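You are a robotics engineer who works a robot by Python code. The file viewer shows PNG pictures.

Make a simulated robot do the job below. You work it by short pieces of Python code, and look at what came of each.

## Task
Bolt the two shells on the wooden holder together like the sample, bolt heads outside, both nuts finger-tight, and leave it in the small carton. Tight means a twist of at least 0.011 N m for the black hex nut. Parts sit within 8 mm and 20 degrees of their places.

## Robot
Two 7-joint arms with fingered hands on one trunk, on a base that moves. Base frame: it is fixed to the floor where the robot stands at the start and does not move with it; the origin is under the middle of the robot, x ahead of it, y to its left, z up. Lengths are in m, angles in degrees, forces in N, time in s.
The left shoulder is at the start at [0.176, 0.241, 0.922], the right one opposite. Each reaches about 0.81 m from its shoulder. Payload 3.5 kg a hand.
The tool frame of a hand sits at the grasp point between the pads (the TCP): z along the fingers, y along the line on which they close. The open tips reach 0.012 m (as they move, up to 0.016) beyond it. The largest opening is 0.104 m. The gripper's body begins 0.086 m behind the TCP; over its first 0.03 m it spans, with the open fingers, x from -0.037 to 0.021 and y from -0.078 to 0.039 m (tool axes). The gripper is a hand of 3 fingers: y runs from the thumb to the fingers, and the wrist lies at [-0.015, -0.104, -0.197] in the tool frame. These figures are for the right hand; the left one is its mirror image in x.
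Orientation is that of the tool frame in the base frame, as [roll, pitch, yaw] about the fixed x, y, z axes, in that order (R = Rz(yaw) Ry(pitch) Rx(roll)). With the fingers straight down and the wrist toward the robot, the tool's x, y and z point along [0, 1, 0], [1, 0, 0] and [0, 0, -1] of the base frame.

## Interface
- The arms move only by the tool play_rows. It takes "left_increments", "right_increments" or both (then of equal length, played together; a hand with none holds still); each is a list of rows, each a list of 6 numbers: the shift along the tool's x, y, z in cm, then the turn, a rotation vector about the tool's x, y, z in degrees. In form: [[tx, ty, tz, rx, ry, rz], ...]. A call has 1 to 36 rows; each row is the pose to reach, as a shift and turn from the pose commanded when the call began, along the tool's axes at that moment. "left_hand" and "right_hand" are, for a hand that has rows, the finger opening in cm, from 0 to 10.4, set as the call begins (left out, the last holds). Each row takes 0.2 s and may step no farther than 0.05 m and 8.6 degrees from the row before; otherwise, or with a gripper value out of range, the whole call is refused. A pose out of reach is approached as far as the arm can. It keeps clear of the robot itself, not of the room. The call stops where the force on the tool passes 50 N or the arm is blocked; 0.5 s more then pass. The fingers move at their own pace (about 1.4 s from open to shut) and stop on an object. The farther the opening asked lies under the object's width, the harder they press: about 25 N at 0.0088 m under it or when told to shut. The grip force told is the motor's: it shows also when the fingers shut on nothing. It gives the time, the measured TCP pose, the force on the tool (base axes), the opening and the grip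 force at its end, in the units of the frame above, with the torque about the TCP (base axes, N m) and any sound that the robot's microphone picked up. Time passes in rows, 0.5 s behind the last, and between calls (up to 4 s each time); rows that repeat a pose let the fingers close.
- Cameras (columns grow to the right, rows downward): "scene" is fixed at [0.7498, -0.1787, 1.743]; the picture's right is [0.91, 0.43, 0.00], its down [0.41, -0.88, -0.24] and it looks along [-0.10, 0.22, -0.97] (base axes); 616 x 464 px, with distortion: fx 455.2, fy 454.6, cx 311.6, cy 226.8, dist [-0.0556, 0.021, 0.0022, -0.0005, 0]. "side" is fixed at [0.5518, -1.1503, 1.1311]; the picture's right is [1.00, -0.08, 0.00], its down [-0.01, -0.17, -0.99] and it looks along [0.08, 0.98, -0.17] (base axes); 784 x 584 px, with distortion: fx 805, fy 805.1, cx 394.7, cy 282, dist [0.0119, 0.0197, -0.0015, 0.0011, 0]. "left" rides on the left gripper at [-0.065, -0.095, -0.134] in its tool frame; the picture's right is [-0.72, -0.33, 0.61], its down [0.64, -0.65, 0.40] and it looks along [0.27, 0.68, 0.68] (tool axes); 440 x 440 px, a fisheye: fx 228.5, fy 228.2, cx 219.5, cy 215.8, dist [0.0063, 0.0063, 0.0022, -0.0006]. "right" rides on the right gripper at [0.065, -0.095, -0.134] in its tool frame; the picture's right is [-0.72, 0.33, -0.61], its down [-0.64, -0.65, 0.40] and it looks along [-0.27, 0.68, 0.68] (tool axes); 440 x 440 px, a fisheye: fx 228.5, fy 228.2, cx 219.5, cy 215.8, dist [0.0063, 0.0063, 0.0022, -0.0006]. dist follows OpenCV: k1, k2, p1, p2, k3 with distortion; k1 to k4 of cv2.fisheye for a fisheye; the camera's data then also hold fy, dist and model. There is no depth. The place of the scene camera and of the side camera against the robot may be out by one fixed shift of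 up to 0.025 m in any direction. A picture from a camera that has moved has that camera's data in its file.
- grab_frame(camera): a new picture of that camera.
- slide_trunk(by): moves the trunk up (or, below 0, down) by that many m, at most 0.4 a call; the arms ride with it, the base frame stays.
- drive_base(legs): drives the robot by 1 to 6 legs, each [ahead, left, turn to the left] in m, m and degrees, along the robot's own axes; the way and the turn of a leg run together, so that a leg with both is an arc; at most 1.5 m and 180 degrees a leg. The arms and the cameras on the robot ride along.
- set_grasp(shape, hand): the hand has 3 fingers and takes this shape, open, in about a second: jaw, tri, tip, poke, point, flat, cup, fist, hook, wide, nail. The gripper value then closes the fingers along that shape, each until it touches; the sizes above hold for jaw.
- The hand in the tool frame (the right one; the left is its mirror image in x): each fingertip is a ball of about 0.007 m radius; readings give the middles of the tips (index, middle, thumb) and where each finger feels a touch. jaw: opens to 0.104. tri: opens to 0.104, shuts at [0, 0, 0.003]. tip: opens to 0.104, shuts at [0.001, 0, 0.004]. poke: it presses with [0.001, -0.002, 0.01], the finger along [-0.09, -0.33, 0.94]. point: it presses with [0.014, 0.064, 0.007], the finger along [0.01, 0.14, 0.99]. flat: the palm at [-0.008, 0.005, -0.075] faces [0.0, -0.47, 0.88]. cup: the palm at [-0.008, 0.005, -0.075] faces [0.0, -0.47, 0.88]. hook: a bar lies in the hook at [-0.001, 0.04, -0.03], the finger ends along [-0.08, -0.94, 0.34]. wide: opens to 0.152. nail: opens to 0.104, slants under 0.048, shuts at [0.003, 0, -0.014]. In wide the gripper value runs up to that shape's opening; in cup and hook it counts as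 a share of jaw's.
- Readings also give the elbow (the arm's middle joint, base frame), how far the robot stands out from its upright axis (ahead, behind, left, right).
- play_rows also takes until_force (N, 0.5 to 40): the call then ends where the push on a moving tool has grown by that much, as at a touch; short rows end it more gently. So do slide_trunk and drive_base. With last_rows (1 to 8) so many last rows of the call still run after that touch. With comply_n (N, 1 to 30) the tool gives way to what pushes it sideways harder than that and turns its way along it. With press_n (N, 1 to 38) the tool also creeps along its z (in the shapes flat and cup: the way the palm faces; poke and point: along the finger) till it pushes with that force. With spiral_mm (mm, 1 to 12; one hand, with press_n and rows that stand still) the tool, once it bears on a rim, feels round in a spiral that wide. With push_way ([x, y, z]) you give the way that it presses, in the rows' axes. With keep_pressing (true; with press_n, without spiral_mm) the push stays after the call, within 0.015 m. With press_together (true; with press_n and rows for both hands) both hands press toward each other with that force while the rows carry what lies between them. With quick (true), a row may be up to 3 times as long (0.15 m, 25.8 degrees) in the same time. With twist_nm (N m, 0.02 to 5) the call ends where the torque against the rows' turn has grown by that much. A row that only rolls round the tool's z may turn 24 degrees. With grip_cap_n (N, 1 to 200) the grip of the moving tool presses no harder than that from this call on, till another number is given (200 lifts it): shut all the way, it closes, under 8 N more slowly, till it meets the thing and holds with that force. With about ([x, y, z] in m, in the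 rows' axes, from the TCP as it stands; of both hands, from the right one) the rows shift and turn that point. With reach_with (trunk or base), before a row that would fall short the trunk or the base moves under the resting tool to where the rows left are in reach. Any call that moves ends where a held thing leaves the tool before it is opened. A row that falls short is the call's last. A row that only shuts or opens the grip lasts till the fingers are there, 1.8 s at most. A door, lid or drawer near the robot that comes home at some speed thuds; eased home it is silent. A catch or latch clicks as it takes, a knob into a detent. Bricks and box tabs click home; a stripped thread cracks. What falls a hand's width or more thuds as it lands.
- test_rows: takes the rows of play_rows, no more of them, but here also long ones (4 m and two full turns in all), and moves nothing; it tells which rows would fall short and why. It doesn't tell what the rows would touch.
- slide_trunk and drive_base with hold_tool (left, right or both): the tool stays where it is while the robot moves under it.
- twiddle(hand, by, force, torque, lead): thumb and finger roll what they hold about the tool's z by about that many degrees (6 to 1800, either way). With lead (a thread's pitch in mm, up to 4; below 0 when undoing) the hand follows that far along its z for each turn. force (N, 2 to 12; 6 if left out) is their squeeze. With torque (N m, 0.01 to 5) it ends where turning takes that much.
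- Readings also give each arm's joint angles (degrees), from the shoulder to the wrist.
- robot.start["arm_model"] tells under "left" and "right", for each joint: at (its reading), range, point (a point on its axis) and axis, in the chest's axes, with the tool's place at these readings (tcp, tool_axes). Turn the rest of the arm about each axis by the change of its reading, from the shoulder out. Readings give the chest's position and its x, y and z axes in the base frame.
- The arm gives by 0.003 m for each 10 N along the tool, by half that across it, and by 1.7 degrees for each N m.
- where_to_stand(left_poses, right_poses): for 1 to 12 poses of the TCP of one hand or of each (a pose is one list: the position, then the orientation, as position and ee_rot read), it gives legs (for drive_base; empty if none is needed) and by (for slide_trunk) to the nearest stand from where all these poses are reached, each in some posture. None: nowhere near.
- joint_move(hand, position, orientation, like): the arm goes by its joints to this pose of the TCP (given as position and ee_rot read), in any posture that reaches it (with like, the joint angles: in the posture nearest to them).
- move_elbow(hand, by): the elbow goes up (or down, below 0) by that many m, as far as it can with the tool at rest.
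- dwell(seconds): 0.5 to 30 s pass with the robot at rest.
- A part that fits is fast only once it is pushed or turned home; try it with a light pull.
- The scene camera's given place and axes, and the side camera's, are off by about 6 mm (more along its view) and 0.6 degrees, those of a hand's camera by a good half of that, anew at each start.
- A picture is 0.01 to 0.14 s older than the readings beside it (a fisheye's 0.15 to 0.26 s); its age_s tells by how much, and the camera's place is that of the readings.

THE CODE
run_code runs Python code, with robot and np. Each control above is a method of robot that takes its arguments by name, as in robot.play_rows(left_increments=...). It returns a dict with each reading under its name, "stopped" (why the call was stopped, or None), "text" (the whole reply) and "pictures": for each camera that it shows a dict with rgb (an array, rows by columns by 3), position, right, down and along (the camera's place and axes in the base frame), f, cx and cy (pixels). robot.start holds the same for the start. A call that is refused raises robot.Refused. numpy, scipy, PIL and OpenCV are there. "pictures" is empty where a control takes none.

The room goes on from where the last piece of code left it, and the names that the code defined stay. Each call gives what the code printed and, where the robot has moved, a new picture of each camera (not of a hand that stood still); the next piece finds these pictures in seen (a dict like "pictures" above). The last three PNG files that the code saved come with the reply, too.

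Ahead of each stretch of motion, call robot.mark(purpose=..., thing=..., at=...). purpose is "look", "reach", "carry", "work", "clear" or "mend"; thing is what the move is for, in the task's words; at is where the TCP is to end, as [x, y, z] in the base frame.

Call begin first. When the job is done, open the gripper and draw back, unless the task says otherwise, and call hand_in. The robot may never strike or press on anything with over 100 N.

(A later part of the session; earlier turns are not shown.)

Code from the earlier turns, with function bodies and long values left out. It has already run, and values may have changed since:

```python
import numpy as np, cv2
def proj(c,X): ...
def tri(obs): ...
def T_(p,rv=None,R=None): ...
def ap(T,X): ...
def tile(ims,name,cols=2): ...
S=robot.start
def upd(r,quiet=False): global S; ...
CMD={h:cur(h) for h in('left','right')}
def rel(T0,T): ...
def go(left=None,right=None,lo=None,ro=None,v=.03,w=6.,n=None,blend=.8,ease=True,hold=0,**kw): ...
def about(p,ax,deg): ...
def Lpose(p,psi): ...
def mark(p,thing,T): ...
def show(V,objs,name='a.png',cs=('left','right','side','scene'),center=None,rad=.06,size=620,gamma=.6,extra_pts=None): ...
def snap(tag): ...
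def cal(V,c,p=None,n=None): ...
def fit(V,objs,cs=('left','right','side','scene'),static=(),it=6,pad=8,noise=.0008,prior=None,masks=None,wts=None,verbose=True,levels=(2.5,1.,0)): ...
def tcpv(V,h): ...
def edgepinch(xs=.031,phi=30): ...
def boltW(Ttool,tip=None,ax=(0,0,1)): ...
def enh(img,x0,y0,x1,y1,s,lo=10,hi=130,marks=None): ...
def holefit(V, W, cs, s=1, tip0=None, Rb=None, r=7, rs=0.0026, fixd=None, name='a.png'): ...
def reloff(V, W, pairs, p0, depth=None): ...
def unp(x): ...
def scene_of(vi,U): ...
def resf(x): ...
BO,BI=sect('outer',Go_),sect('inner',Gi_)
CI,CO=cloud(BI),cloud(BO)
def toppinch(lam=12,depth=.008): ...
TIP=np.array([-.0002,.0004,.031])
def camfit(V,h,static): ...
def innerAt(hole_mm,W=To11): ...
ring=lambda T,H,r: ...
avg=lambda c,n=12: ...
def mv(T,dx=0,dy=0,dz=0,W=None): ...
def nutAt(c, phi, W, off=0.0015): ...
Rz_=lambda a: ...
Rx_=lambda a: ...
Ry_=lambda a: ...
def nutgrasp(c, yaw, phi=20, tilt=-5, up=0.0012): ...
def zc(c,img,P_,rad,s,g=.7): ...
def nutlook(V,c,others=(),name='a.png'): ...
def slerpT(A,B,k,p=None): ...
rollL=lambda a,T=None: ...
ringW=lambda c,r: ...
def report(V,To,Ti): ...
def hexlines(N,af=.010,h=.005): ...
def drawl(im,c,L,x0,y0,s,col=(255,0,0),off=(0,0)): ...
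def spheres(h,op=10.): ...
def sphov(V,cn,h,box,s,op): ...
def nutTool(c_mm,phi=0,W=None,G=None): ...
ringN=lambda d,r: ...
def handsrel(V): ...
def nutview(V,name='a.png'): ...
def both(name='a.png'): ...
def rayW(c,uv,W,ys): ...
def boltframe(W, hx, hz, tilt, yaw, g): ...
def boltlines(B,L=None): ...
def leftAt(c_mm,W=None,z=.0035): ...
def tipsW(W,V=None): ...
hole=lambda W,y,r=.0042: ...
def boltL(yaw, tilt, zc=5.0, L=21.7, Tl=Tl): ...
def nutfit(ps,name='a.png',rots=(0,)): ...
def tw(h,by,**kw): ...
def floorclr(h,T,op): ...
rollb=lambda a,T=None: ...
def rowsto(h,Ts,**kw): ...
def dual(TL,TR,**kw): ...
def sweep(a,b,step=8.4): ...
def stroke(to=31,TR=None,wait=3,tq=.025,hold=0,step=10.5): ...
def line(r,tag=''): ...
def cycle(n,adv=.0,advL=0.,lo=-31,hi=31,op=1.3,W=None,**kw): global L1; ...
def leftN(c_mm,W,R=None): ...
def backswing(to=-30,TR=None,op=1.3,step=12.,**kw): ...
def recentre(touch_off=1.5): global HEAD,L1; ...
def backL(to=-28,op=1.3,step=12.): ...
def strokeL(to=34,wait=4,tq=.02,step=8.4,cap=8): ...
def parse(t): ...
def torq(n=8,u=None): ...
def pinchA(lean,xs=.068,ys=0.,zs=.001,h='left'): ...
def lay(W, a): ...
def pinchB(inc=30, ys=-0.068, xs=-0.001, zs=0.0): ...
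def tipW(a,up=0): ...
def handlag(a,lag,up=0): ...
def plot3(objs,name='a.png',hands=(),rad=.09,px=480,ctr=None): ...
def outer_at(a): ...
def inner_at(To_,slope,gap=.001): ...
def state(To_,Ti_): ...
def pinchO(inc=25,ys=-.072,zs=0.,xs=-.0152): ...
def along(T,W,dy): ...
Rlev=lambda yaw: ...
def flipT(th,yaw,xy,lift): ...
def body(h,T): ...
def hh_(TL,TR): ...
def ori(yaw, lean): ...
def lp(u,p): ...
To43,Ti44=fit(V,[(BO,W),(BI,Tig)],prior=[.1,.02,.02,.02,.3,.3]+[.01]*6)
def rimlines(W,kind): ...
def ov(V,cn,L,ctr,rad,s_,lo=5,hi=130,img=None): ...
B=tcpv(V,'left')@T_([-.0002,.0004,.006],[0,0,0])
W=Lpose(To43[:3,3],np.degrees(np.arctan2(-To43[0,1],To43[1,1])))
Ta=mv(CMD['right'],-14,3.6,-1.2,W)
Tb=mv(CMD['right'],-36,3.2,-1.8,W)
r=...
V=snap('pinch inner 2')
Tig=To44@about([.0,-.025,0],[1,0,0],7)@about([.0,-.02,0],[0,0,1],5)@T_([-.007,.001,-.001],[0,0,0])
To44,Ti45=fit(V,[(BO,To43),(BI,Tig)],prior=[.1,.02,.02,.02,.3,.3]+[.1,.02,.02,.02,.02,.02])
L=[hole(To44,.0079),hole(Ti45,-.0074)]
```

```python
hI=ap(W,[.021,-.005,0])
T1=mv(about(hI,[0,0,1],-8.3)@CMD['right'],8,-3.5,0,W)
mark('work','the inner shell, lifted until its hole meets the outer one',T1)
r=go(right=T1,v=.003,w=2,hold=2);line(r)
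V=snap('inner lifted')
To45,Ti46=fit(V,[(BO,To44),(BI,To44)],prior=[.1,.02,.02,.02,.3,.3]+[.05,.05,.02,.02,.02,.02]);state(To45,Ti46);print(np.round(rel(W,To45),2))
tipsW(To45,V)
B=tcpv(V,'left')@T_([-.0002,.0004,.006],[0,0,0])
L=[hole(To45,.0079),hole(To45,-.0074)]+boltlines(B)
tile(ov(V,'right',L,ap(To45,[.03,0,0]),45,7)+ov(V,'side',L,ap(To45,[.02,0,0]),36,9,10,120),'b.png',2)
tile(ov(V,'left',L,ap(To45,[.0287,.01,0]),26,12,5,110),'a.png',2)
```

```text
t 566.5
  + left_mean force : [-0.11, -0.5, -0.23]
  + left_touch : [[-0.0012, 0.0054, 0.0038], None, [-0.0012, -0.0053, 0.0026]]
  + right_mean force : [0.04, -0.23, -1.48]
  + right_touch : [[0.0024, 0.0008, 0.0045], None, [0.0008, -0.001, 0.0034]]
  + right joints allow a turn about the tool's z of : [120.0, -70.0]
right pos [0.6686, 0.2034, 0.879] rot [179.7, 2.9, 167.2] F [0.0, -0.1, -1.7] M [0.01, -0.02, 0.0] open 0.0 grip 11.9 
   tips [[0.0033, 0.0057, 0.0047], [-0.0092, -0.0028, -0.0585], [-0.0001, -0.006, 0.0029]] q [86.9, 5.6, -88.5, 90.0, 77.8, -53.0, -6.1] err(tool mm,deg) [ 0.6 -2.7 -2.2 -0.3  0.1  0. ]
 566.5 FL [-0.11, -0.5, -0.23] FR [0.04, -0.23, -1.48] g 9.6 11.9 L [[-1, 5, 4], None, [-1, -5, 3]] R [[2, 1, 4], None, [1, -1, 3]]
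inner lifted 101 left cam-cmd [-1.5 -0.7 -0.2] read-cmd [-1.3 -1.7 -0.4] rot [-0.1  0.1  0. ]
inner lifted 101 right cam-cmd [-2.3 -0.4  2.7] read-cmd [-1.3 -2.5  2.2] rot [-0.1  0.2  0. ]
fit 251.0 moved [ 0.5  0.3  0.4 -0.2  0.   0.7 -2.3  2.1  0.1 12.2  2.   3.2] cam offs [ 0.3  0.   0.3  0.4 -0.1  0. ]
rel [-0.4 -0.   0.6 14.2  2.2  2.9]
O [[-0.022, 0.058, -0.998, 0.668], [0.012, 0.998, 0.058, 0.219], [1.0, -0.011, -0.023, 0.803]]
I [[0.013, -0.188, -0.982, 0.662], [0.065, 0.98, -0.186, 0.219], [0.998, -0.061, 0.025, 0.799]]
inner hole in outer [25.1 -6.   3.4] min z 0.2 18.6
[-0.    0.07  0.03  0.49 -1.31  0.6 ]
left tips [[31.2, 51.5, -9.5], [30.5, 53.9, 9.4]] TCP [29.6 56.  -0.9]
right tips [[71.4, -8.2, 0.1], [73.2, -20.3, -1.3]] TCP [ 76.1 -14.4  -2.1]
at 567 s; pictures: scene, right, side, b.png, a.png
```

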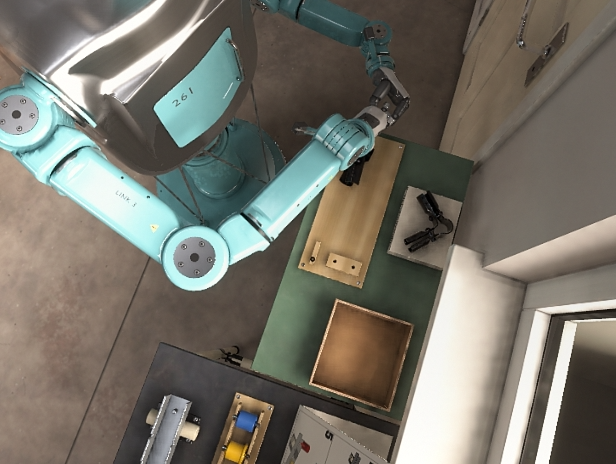

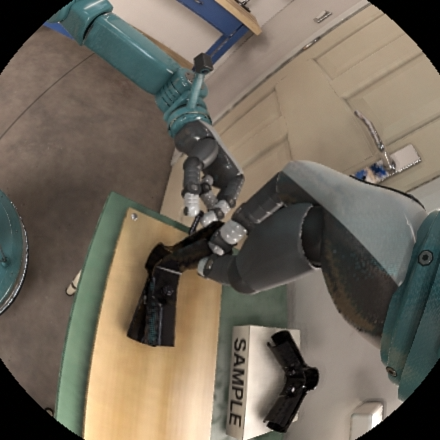

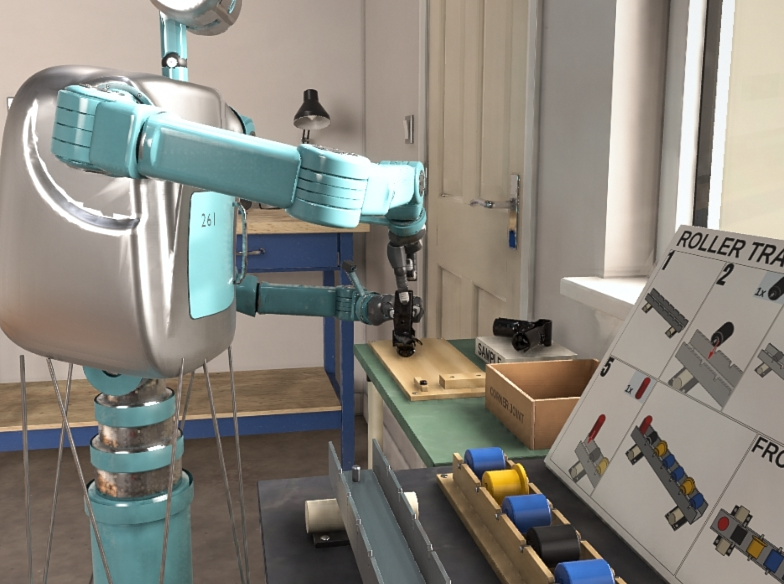

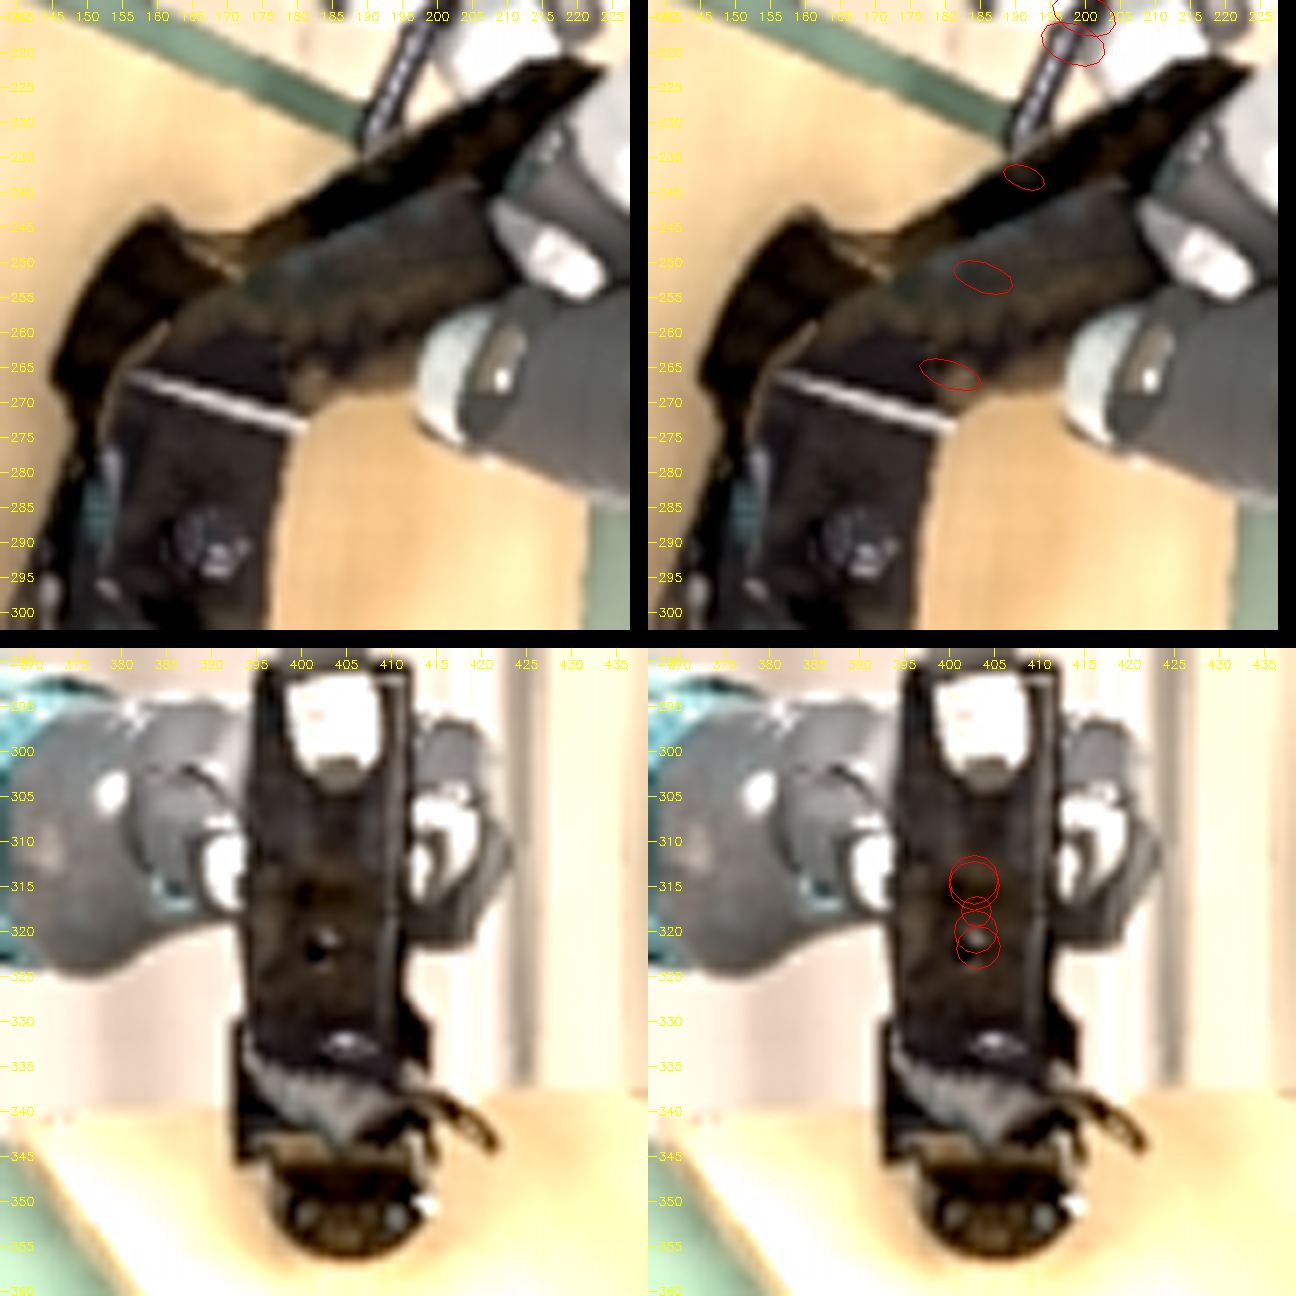

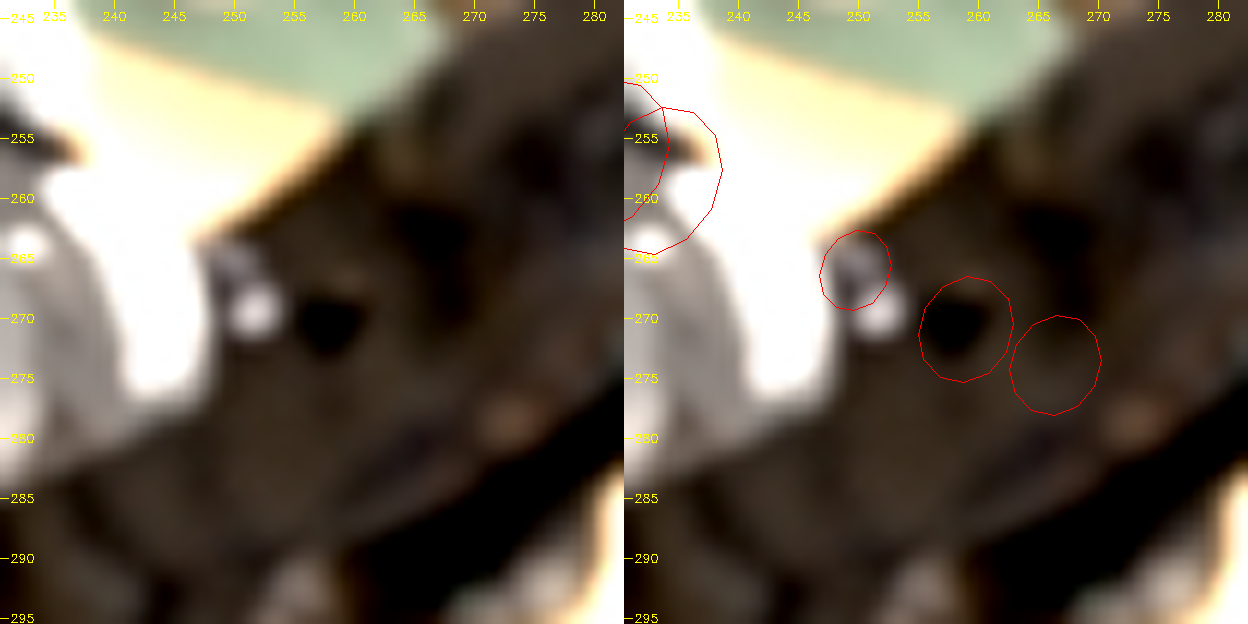

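```python
hI=ap(W,[.0287,-.010,0.0])
T1=mv(about(hI,[0,0,1],-13)@CMD['right'],-.3,0,-.5,W)
r=go(right=T1,v=.003,w=3,hold=2);line(r)
V=snap('inner squared')
To46,Ti47=fit(V,[(BO,To45),(BI,To45)],prior=[.1,.02,.02,.02,.3,.3]+[.05,.05,.02,.02,.02,.02]);state(To46,Ti47);print(np.round(rel(W,To46),2))
tipsW(To46,V)
B=tcpv(V,'left')@T_([-.0002,.0004,.006],[0,0,0])
L=[hole(To46,.0079),hole(To46,-.0074)]+boltlines(B)
tile(ov(V,'right',L,ap(To46,[.03,0,0]),45,7)+ov(V,'side',L,ap(To46,[.02,0,0]),36,9,10,120),'b.png',2)
tile(ov(V,'left',L,ap(To46,[.0287,.01,0]),26,12,5,110),'a.png',2)
```

```text
t 568.3
  + left_mean force : [-0.06, -0.46, -0.25]
  + left_touch : [[-0.0004, 0.0053, 0.0043], None, [-0.0007, -0.0046, 0.0022]]
  + right_mean force : [-0.1, -0.08, -1.25]
  + right_touch : [[0.0025, 0.0006, 0.0037], None, [0.002, -0.001, 0.0026]]
  + right joints allow a turn about the tool's z of : [110.0, -80.0]
right pos [0.6687, 0.2022, 0.8782] rot [179.8, 2.7, 154.3] F [0.6, -0.8, -1.0] M [0.03, 0.01, 0.0] open 0.0 grip 11.9 
   tips [[0.0033, 0.0057, 0.0047], [-0.0092, -0.0028, -0.0585], [0.0009, -0.0064, 0.0033]] q [87.8, 6.2, -90.3, 95.4, 65.2, -54.1, 16.3] err(tool mm,deg) [-0.5 -3.4 -1.7 -0.2  0.3 -0.1]
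 568.3 FL [-0.06, -0.46, -0.25] FR [-0.1, -0.08, -1.25] g 10.3 11.9 L [[0, 5, 4], None, [-1, -5, 2]] R [[2, 1, 4], None, [2, -1, 3]]
inner squared 102 left cam-cmd [-1.5 -0.6 -0.4] read-cmd [-1.3 -1.7 -0.4] rot [-0.1  0.1  0. ]
inner squared 102 right cam-cmd [-1.6 -1.3  2.1] read-cmd [-1.2 -3.3  1.7] rot [-0.3  0.3 -0.1]
fit 176.8 moved [-0.3 -0.7 -0.3 -0.   0.2 -0.5  2.1  0.5 -0.   0.8  5.  -3.1] cam offs [ 0.6  0.2  0.1  0.1 -0.1  0.2]
rel [ 0.4  0.2  0.3  0.9  5.5 -2.9]
O [[-0.019, 0.059, -0.998, 0.669], [0.002, 0.998, 0.059, 0.218], [1.0, -0.001, -0.019, 0.803]]
I [[0.075, 0.045, -0.996, 0.666], [-0.054, 0.998, 0.041, 0.221], [0.996, 0.051, 0.077, 0.807]]
inner hole in outer [32.  -6.4  0. ] min z 0.1 19.1
[-0.02  0.01 -0.01  0.46 -1.09  0.04]
left tips [[30.6, 52.7, -9.3], [29.8, 55.6, 9.3]] TCP [28.9 57.2 -0.7]
right tips [[70.8, -7.8, -1.2], [72.3, -19.9, 1.2]] TCP [ 75.6 -14.3  -1.9]
at 568 s; pictures: scene, right, side, b.png, a.png
```

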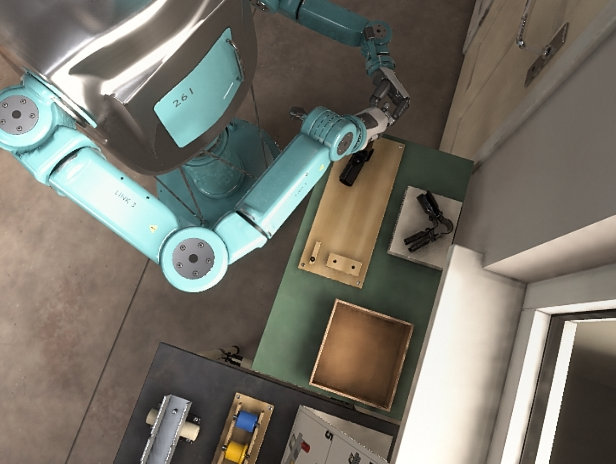

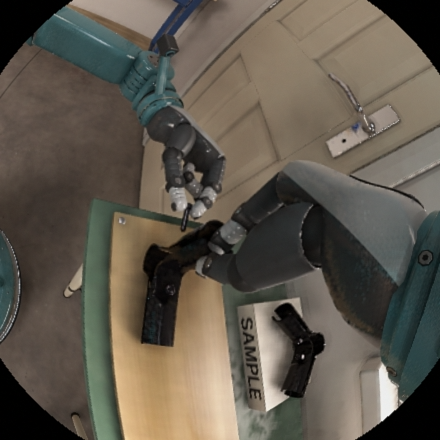

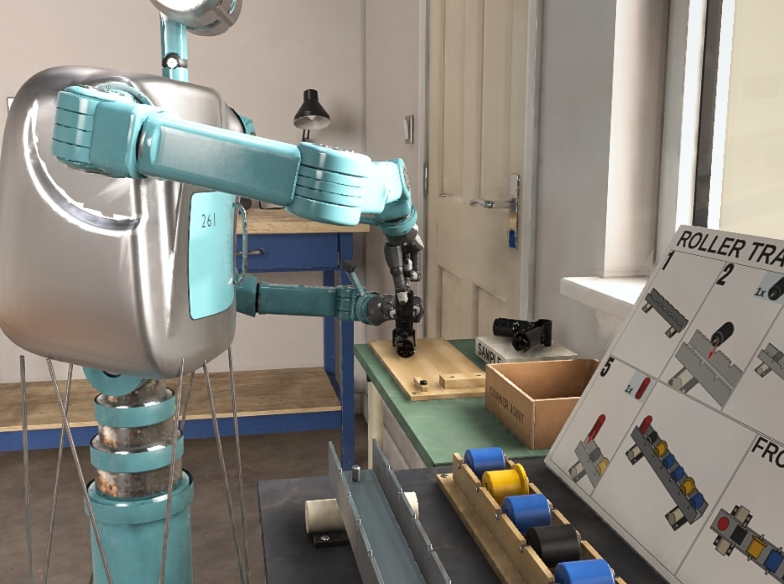

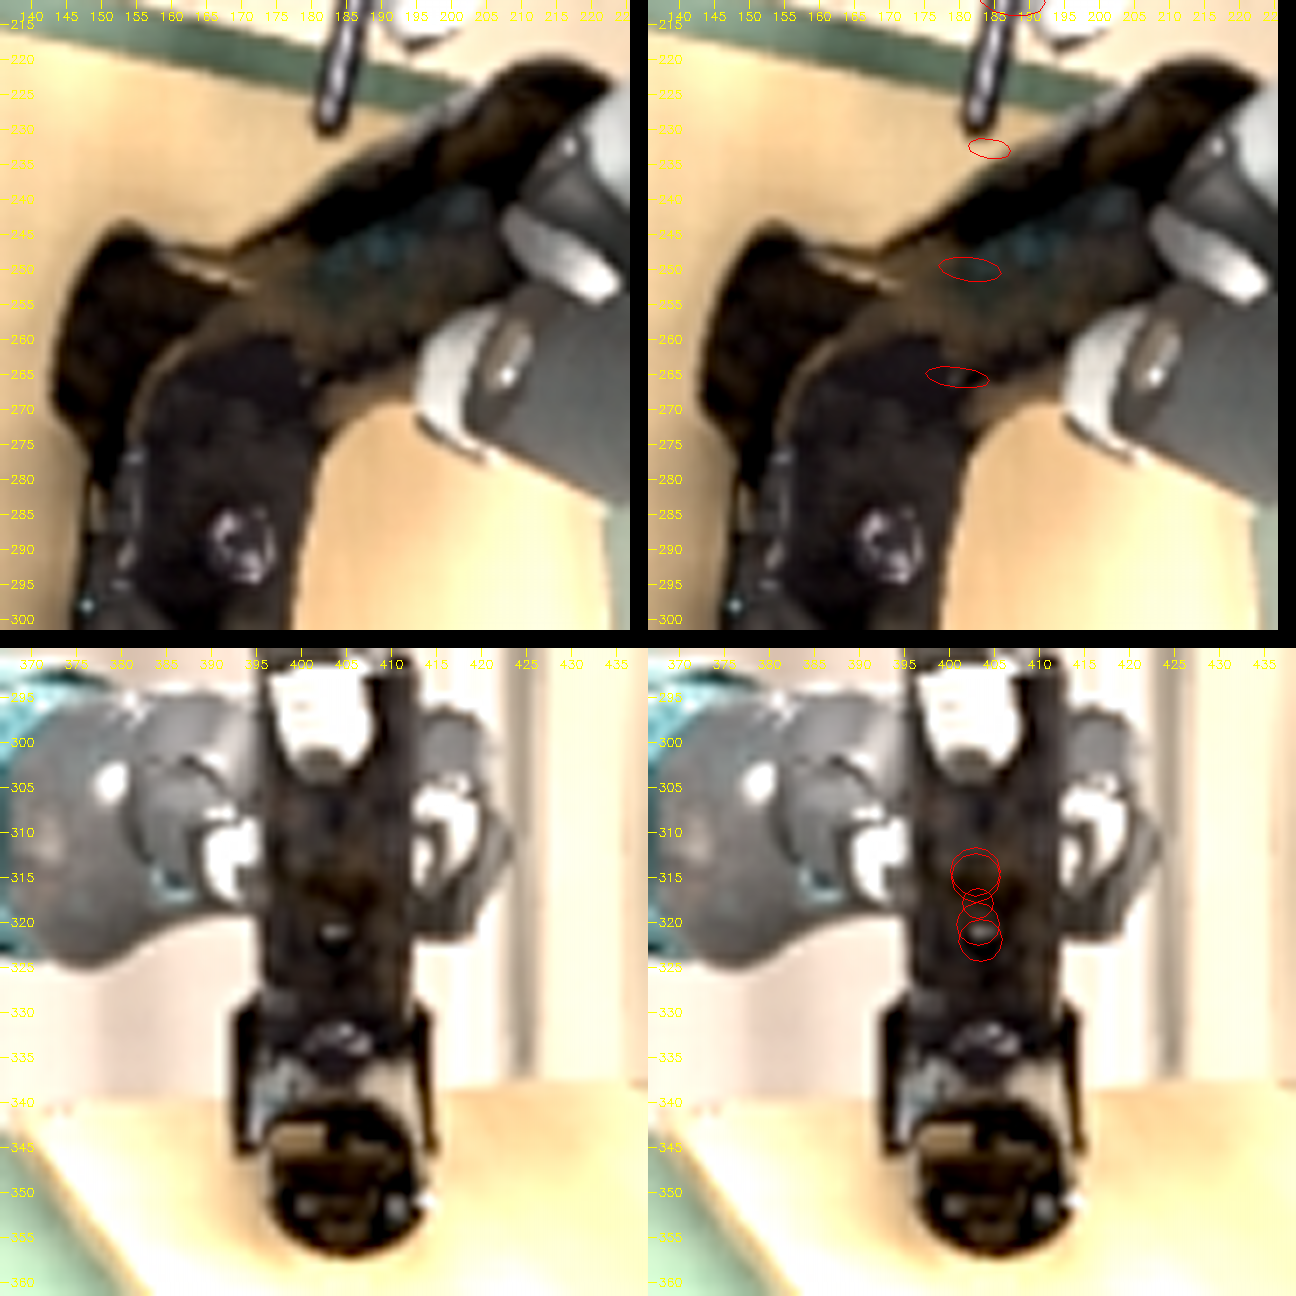

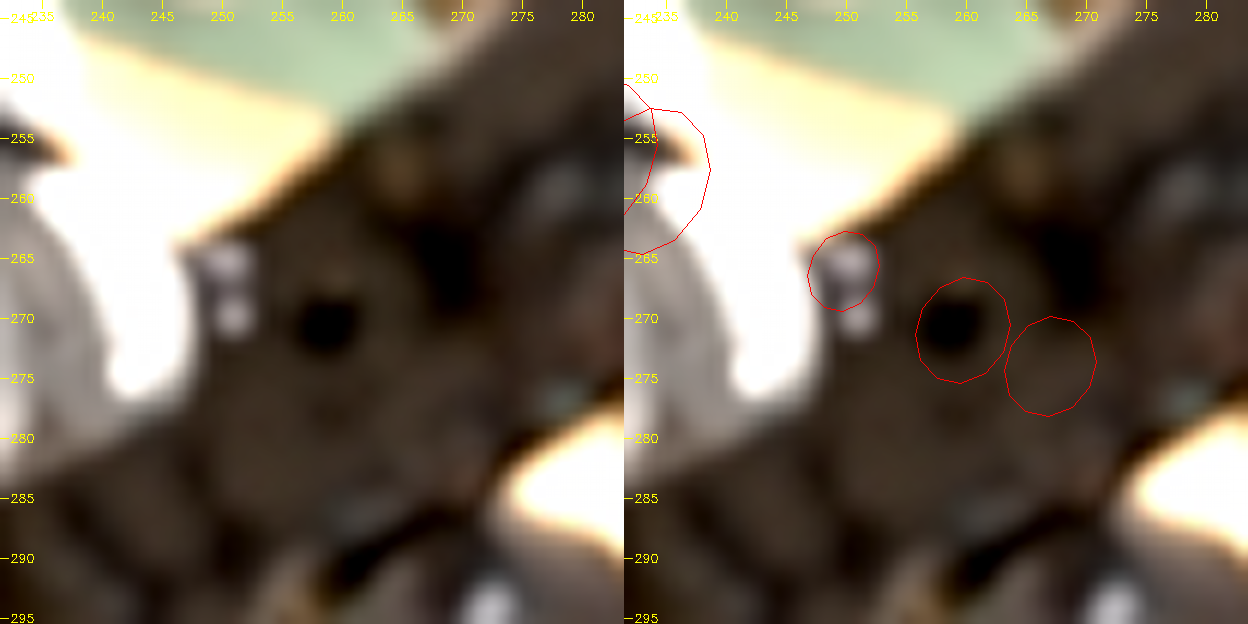

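```python
cL=cal(V,'left');cR=cal(V,'right');Wi=np.linalg.inv(To46)
imR=avg('right',12);imL=avg('left',14)
tile([enh(imR,168,198,204,238,16,10,230),enh(imL,236,254,272,286,18,10,200)],'a.png')
for uvL in((250.0,267.3),(249.3,267.0)):
    X,res=tri([(cL,uvL),(cR,(182.7,229.6))]);print('tip',(ap(Wi,X)*1000).round(1),res,'tool',(ap(np.linalg.inv(tcpv(V,'left')),X)*1000).round(1))
print('hole L ray',rayW(cL,(258.7,270.7),To46,[7.9,6.9]))
print('tip R ray',rayW(cR,(182.7,229.6),To46,[26,28,30,32]))
print('tip L ray',rayW(cL,(250.0,267.3),To46,[24,26,28,30]))
print('tip model',(ap(Wi@tcpv(V,'left'),TIP)*1000).round(1), 'left tips seen',proj(cR,ap(tcpv(V,'left'),np.array(S['left_fingertips'])[[0,2]])).round(1))
```

```text
tip [29.6 28.6  1.8] [array([0. , 0.1]), array([ 0., -0.])] tool [-0.7 -2.1 28.6]
tip [29.2 28.9  1.5] [array([0. , 0.2]), array([ 0.2, -0. ])] tool [-0.3 -1.7 28.3]
hole L ray [[28.0, 7.9, -0.9], [27.6, 6.9, -1.4]]
tip R ray [[34.0, 26.0, 4.2], [30.5, 28.0, 2.4], [27.1, 30.0, 0.6], [23.6, 32.0, -1.2]]
tip L ray [[27.9, 24.0, -0.6], [28.6, 26.0, 0.4], [29.4, 28.0, 1.5], [30.2, 30.0, 2.6]]
tip model [29.  26.2 -0.6] left tips seen [[195.1 212.3]
 [179.8 203.6]]
at 568 s; pictures: a.png
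```

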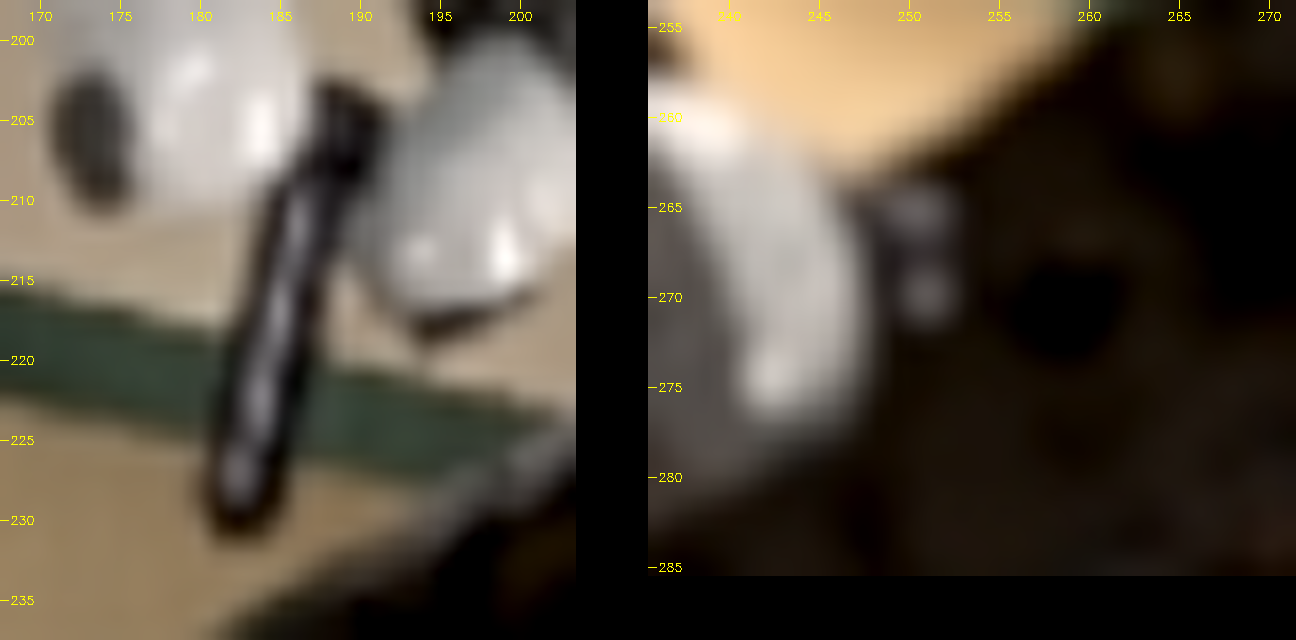

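```python
W=To46.copy()
TIP=np.array([-.0005,-.0017,.029])
tipw=ap(CMD['left'],TIP)
R3=about(tipw,W[:3,0],3.0)
dirn=lambda T:(np.linalg.inv(W)[:3,:3]@T[:3,:3]@np.array([0,-.07,1])).round(3)
print(dirn(CMD['left']),dirn(R3@CMD['left']))
if abs(dirn(R3@CMD['left'])[2])>abs(dirn(CMD['left'])[2]):R3=np.linalg.inv(R3)
T1=mv(R3@CMD['left'],-1.2,-15,-2.2,W)
mark('work','the second bolt, through both holes',mv(T1,0,-22,0,W))
r=go(left=T1,v=.004,w=2,hold=1);line(r)
V=snap('near hole 2')
To47,Ti48=fit(V,[(BO,To46),(BI,To46)],prior=[.1,.02,.02,.02,.3,.3]+[.1,.05,.05,.05,.1,.05]);print(np.round(rel(W,To47),2))
B=tcpv(V,'left')@T_([-.0005,.0002,.004],R=Rx_(4))
print('tip model',(ap(np.linalg.inv(To47)@B,[0,0,.025])*1000).round(1))
L=[hole(To47,.0079),hole(To47,-.0074)]+boltlines(B)
tile(ov(V,'left',L,ap(To47,[.0287,.012,0]),18,18,5,120)+ov(V,'right',L,ap(To47,[.0287,.02,0]),27,12,10,230),'a.png',2)
```

```text
[ 0.001 -0.998  0.09 ] [ 0.001 -1.002  0.037]
t 569.8
  + left_touch : [[-0.0004, 0.0051, 0.0039], None, [-0.0002, -0.0046, 0.003]]
  + right_touch : [[0.0021, 0.0011, 0.0039], None, [0.002, -0.0007, 0.0037]]
  + left joints allow a turn about the tool's z of : [110.0, -200.0]
left pos [0.6725, 0.2592, 0.832] rot [-74.7, 89.6, -166.5] F [0.4, -0.4, -0.1] M [0.03, 0.02, 0.0] open 0.0071 grip 9.8 
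   tips [[-0.0019, 0.0086, 0.0043], [0.0078, -0.0035, -0.0586], [-0.0007, -0.01, 0.0017]] q [-8.9, 11.9, 13.9, 102.5, 108.1, -53.6, -4.1] err(tool mm,deg) [-1.  -0.4  1.6  0.3 -0.  -0.4]
 569.8 FL [0.4, -0.4, -0.1] FR [0.4, 0.0, -1.6] g 9.8 12.0 L [[0, 5, 4], None, [0, -5, 3]] R [[2, 1, 4], None, [2, -1, 4]]
near hole 2 103 left cam-cmd [-1.2  0.  -0.2] read-cmd [-0.5 -1.6  1. ] rot [ 0.1  0.1 -0.3]
near hole 2 103 right cam-cmd [-1.5 -1.2  2.1] read-cmd [-1.1 -3.2  1.8] rot [-0.3  0.3 -0.1]
fit 192.9 moved [ 0.   0.1  0.   0.  -0.2  0.   0.7  1.7  0.5 -0.1  2.4 -0.6] cam offs [ 0.3  0.3  0.   0.1 -0.1  0.1]
[ 0.    0.01 -0.    0.03 -0.18  0.06]
tip model [28.2 13.8 -0.9]
at 570 s; pictures: scene, left, side, a.png
```

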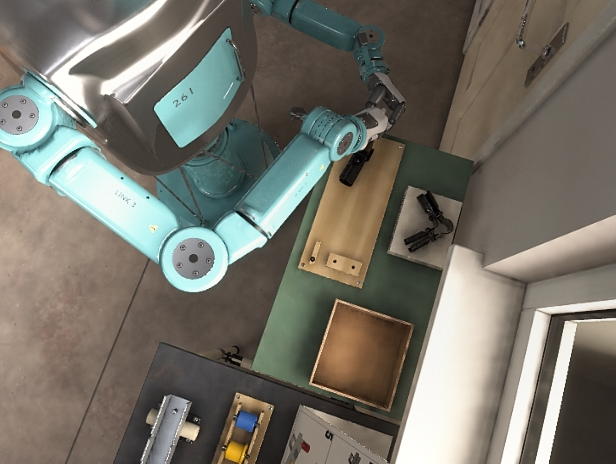

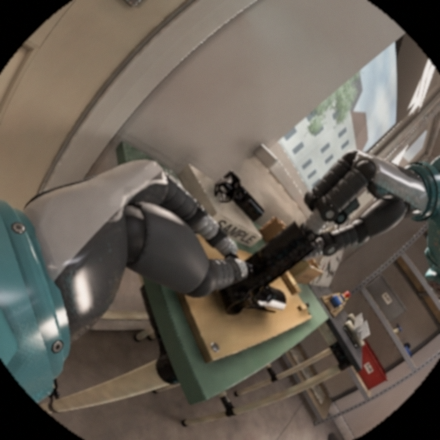

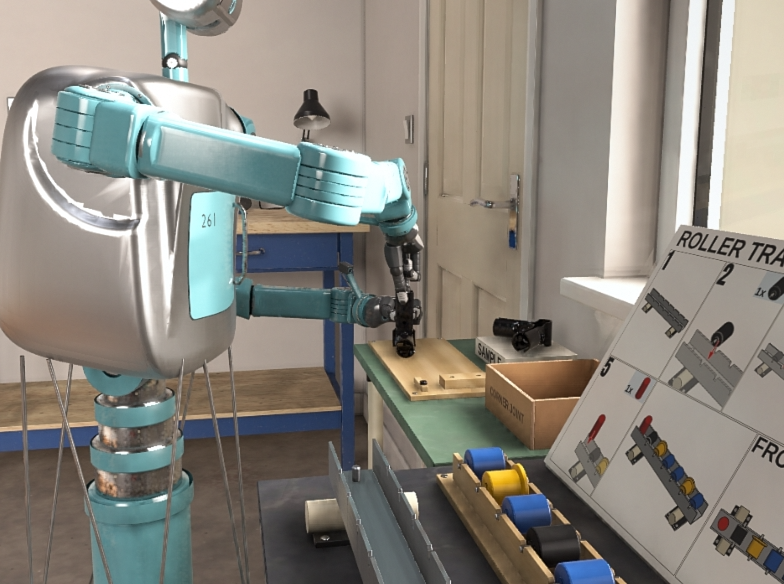

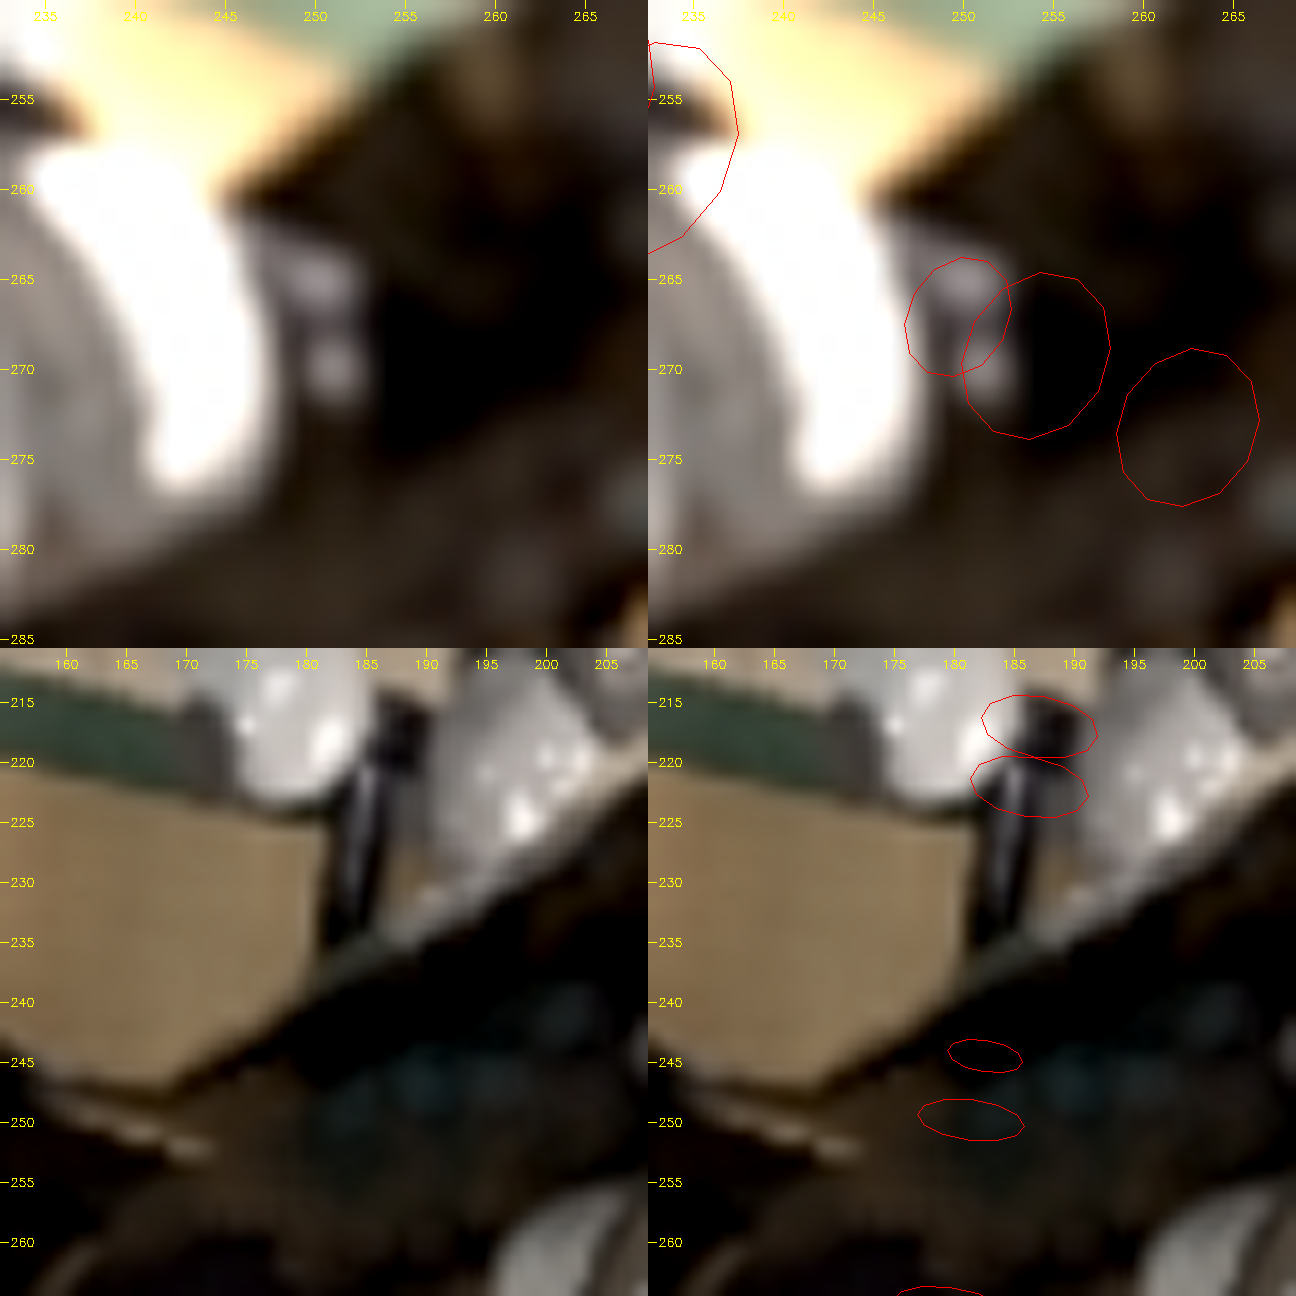

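```python
T1=mv(CMD['left'],.2,-11,0,W)
r=go(left=T1,v=.002,w=2,until_force=1.5,ease=False);line(r)
V=snap('in outer hole 2')
To48,Ti49=fit(V,[(BO,To47),(BI,To47)],prior=[.1,.02,.02,.02,.1,.1]+[.1,.05,.05,.05,.1,.05]);print(np.round(rel(W,To48),2),np.round(rel(To48,Ti49),1))
B=tcpv(V,'left')@T_([-.0005,.0002,.004],R=Rx_(4))
print('tip model',(ap(np.linalg.inv(To48)@B,[0,0,.025])*1000).round(1))
L=[hole(To48,.0079),hole(To48,-.0074)]+boltlines(B)
tile(ov(V,'left',L,ap(To48,[.0287,.012,0]),22,14,5,120)+ov(V,'side',L,ap(To48,[.0287,0,0]),20,16,10,120),'a.png',2)
```

```text
t 571.3
  + left_touch : [[-0.0008, 0.0045, 0.004], None, [0.0004, -0.0049, 0.0028]]
  + right_touch : [[0.0034, 0.0008, 0.004], None, [0.0031, -0.0015, 0.0029]]
  + left joints allow a turn about the tool's z of : [140.0, -200.0]
left pos [0.6714, 0.2494, 0.8316] rot [-74.7, 89.6, -166.5] F [-0.4, -0.6, 0.6] M [-0.04, 0.01, 0.0] open 0.0071 grip 10.1 
   tips [[-0.0019, 0.0086, 0.0043], [0.0078, -0.0035, -0.0586], [-0.0007, -0.0108, 0.0022]] q [-9.2, 13.3, 11.0, 102.9, 109.3, -50.4, -4.9] err(tool mm,deg) [-0.4 -0.9  0.5  0.3 -0.  -0.4]
 571.3 FL [-0.4, -0.6, 0.6] FR [0.0, 0.1, -1.8] g 10.1 12.2 L [[-1, 4, 4], None, [0, -5, 3]] R [[3, 1, 4], None, [3, -2, 3]]
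in outer hole 2 104 left cam-cmd [-1.6  0.5 -0. ] read-cmd [-0.9 -0.4  0.4] rot [ 0.2  0.  -0.3]
in outer hole 2 104 right cam-cmd [-1.6 -1.2  2.1] read-cmd [-1.2 -3.2  1.8] rot [-0.3  0.3 -0.1]
fit 308.3 moved [  0.6  -1.9   3.6  -8.3   0.4   0.7  -0.9   1.    4.4 -17.9   2.1   3.4] cam offs [ 1.4  0.4  0.2  0.  -0.3  0. ]
[ 0.05 -0.21  0.18 -9.5   0.27  0.88] [ -0.3   0.1  -0.4 -11.    1.8   3.2]
tip model [28.4  5.7 -2. ]
at 571 s; pictures: scene, left, side, a.png
```

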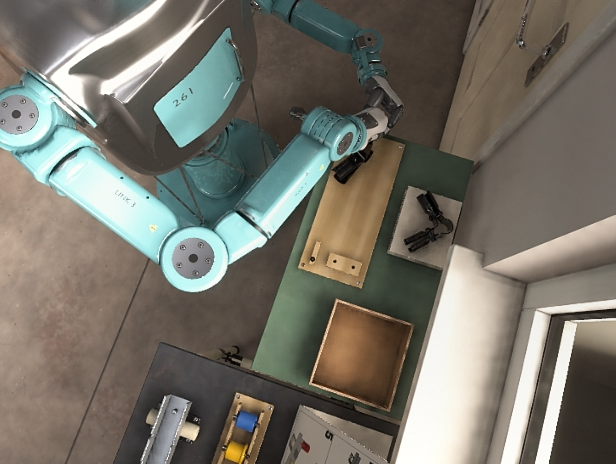

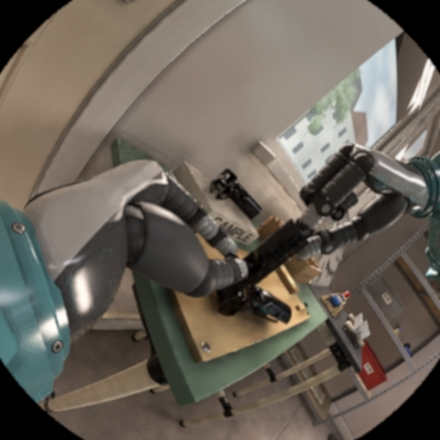

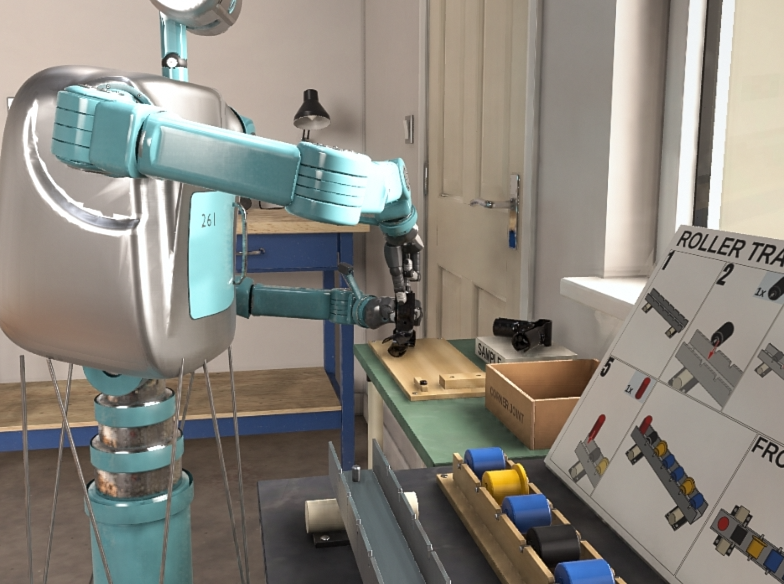

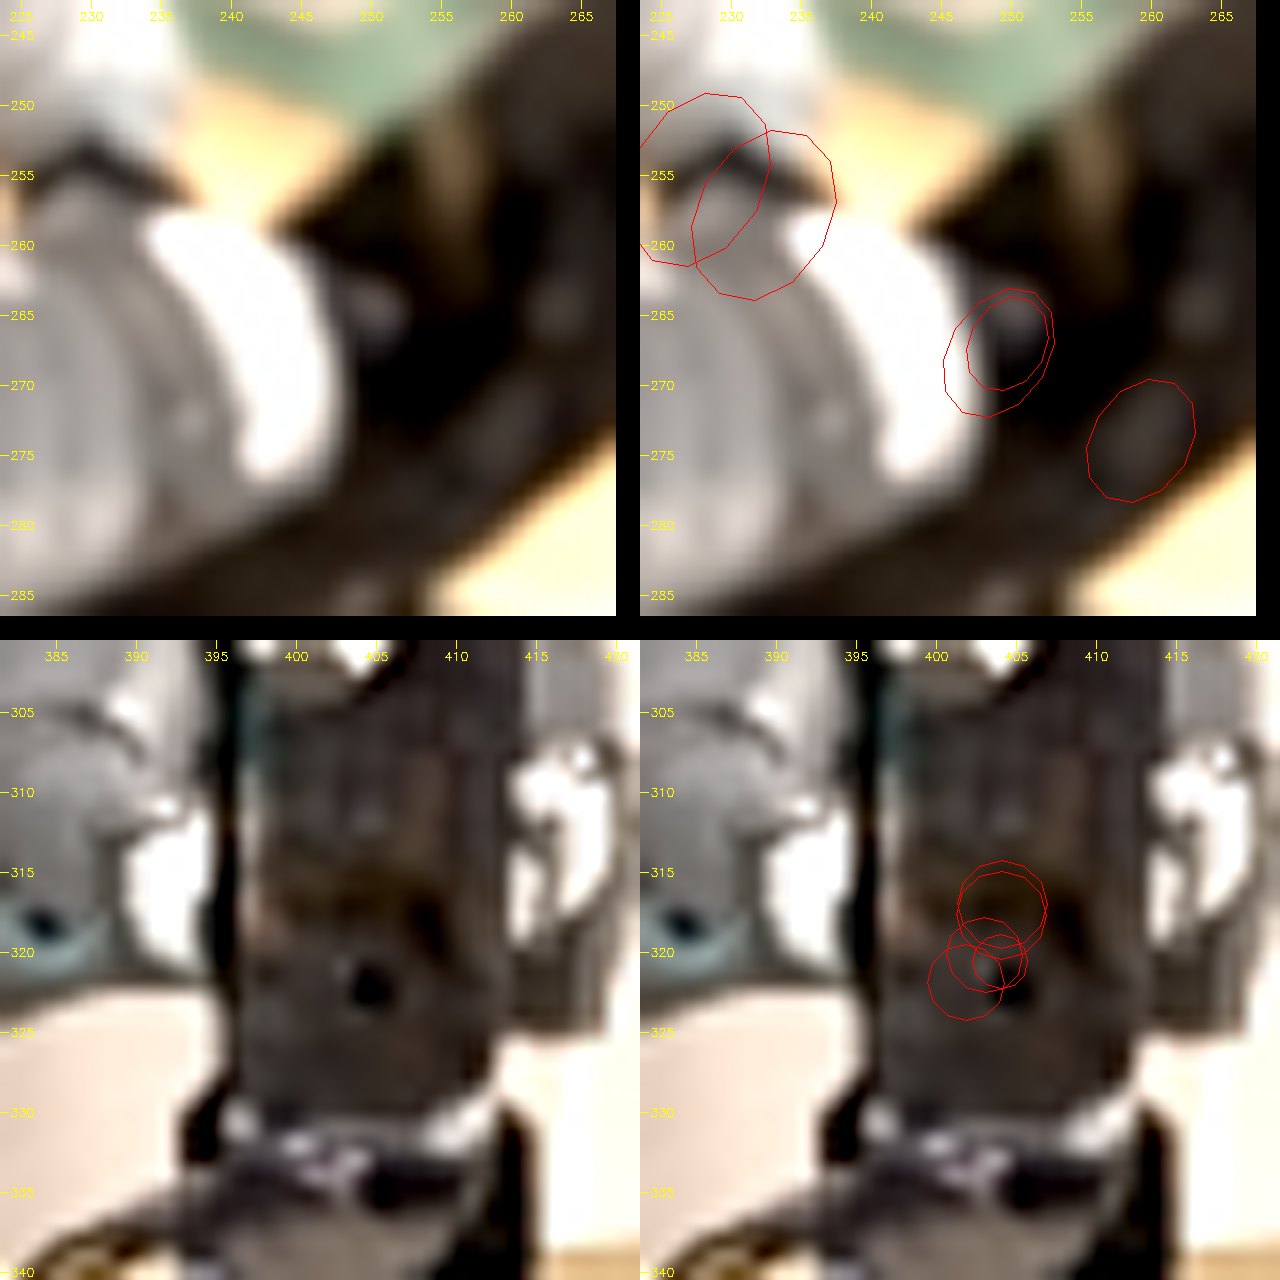

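```python
print(upd(robot.dwell(seconds=.5),True)['text'][:900])
V=snap('in outer hole 2b')
To48,Ti49=fit(V,[(BO,To48),(BI,Ti49)],prior=[.1,.02,.02,.02,.1,.1]+[.1,.02,.02,.02,.05,.05]);print(np.round(rel(W,To48),2));state(To48,Ti49)
B=tcpv(V,'left')@T_([-.0005,.0002,.004],R=Rx_(4))
print('tip model',(ap(np.linalg.inv(To48)@B,[0,0,.025])*1000).round(1),'dir',(np.linalg.inv(To48)@B)[:3,2].round(3));tipsW(Ti49,V)
show(V,[ap(To48,BO),ap(Ti49,BI)],'a.png',rad=.075,extra_pts=ap(B,[0,0,.025]))
L=[hole(To48,.0079),hole(Ti49,-.0074)]+boltlines(B)
tile(ov(V,'right',L,ap(To48,[.0287,.01,0]),34,10,10,200),'b.png',2)
```

```text
t: 571.8
left_position: [0.6715, 0.2494, 0.8317]
left_ee_rot: [-74.7, 89.6, -166.5]
left_ft_force: [0.5, 0.0, -0.3]
left_mean force: [0.23, -0.32, -0.26]
left_ft_torque: [0.0, 0.0, -0.02]
left_opening: 0.0071
left_grip_force: 9.7
left_shape: tip
left_fingertips: [[-0.0019, 0.0086, 0.0043], [0.0078, -0.0035, -0.0586], [-0.0007, -0.0108, 0.0022]]
left_touch: [[-0.0015, 0.0059, 0.0039], -, [-0.0004, -0.0048, 0.0029]]
left_joint angles: [-9.2, 13.3, 11.0, 102.9, 109.3, -50.4, -4.9]
left_elbow: [0.295, 0.4661, 0.8619]
right_position: [0.6687, 0.2023, 0.8784]
right_ee_rot: [179.8, 2.8, 154.3]
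right_ft_force: [-0.7, -0.7, -0.2]
right_mean force: [-0.27, -0.01, -1.37]
right_ft_torque: [0.01, 0.0, 0.0]
right_opening: 0.0
right_grip_force: 11.8
right_shape: tip
right_fingertips: [[0.0021, 0.0049, 0.0042], [-0.0092, -0.0028, -0.0585], [0.0044, -0.0055, 0.0026]]
right_touch: [[0.0031, 0.0011, 0.0047
in outer hole 2b 105 left cam-cmd [-1.6  0.5 -0. ] read-cmd [-0.8 -0.4  0.5] rot [ 0.2  0.  -0.3]
in outer hole 2b 105 right cam-cmd [-1.6 -1.2  2.2] read-cmd [-1.2 -3.2  1.9] rot [-0.3  0.3 -0.1]
fit 246.2 moved [-0.2  0.2  0.1  0.1 -0.   0.3 -0.2  0.3 -0.1 -0.1  0.5  0. ] cam offs [ 1.1  0.2  0.4 -0.2 -0.1 -0.1]
[ 0.02 -0.2   0.18 -9.43  0.25  1.26]
rel [ -0.3   0.1  -0.4 -11.2   2.5   2.8]
O [[-0.012, 0.222, -0.975, 0.667], [0.023, 0.975, 0.221, 0.216], [1.0, -0.02, -0.016, 0.803]]
I [[0.044, 0.406, -0.913, 0.671], [0.056, 0.911, 0.408, 0.217], [0.997, -0.069, 0.018, 0.8]]
inner hole in outer [26.1 -4.8 -4.2] min z 0.3 20.2
tip model [28.9  5.1 -1.9] dir [-0.021 -0.992 -0.124]
left tips [[35.0, 28.1, 4.3], [33.2, 22.8, 23.0]] TCP [33.  29.  13.8]
right tips [[73.2, -12.8, 0.8], [73.9, -23.2, 3.5]] TCP [ 77.2 -18.1  -0.8]
at 572 s; pictures: scene, side, a.png, b.png
```

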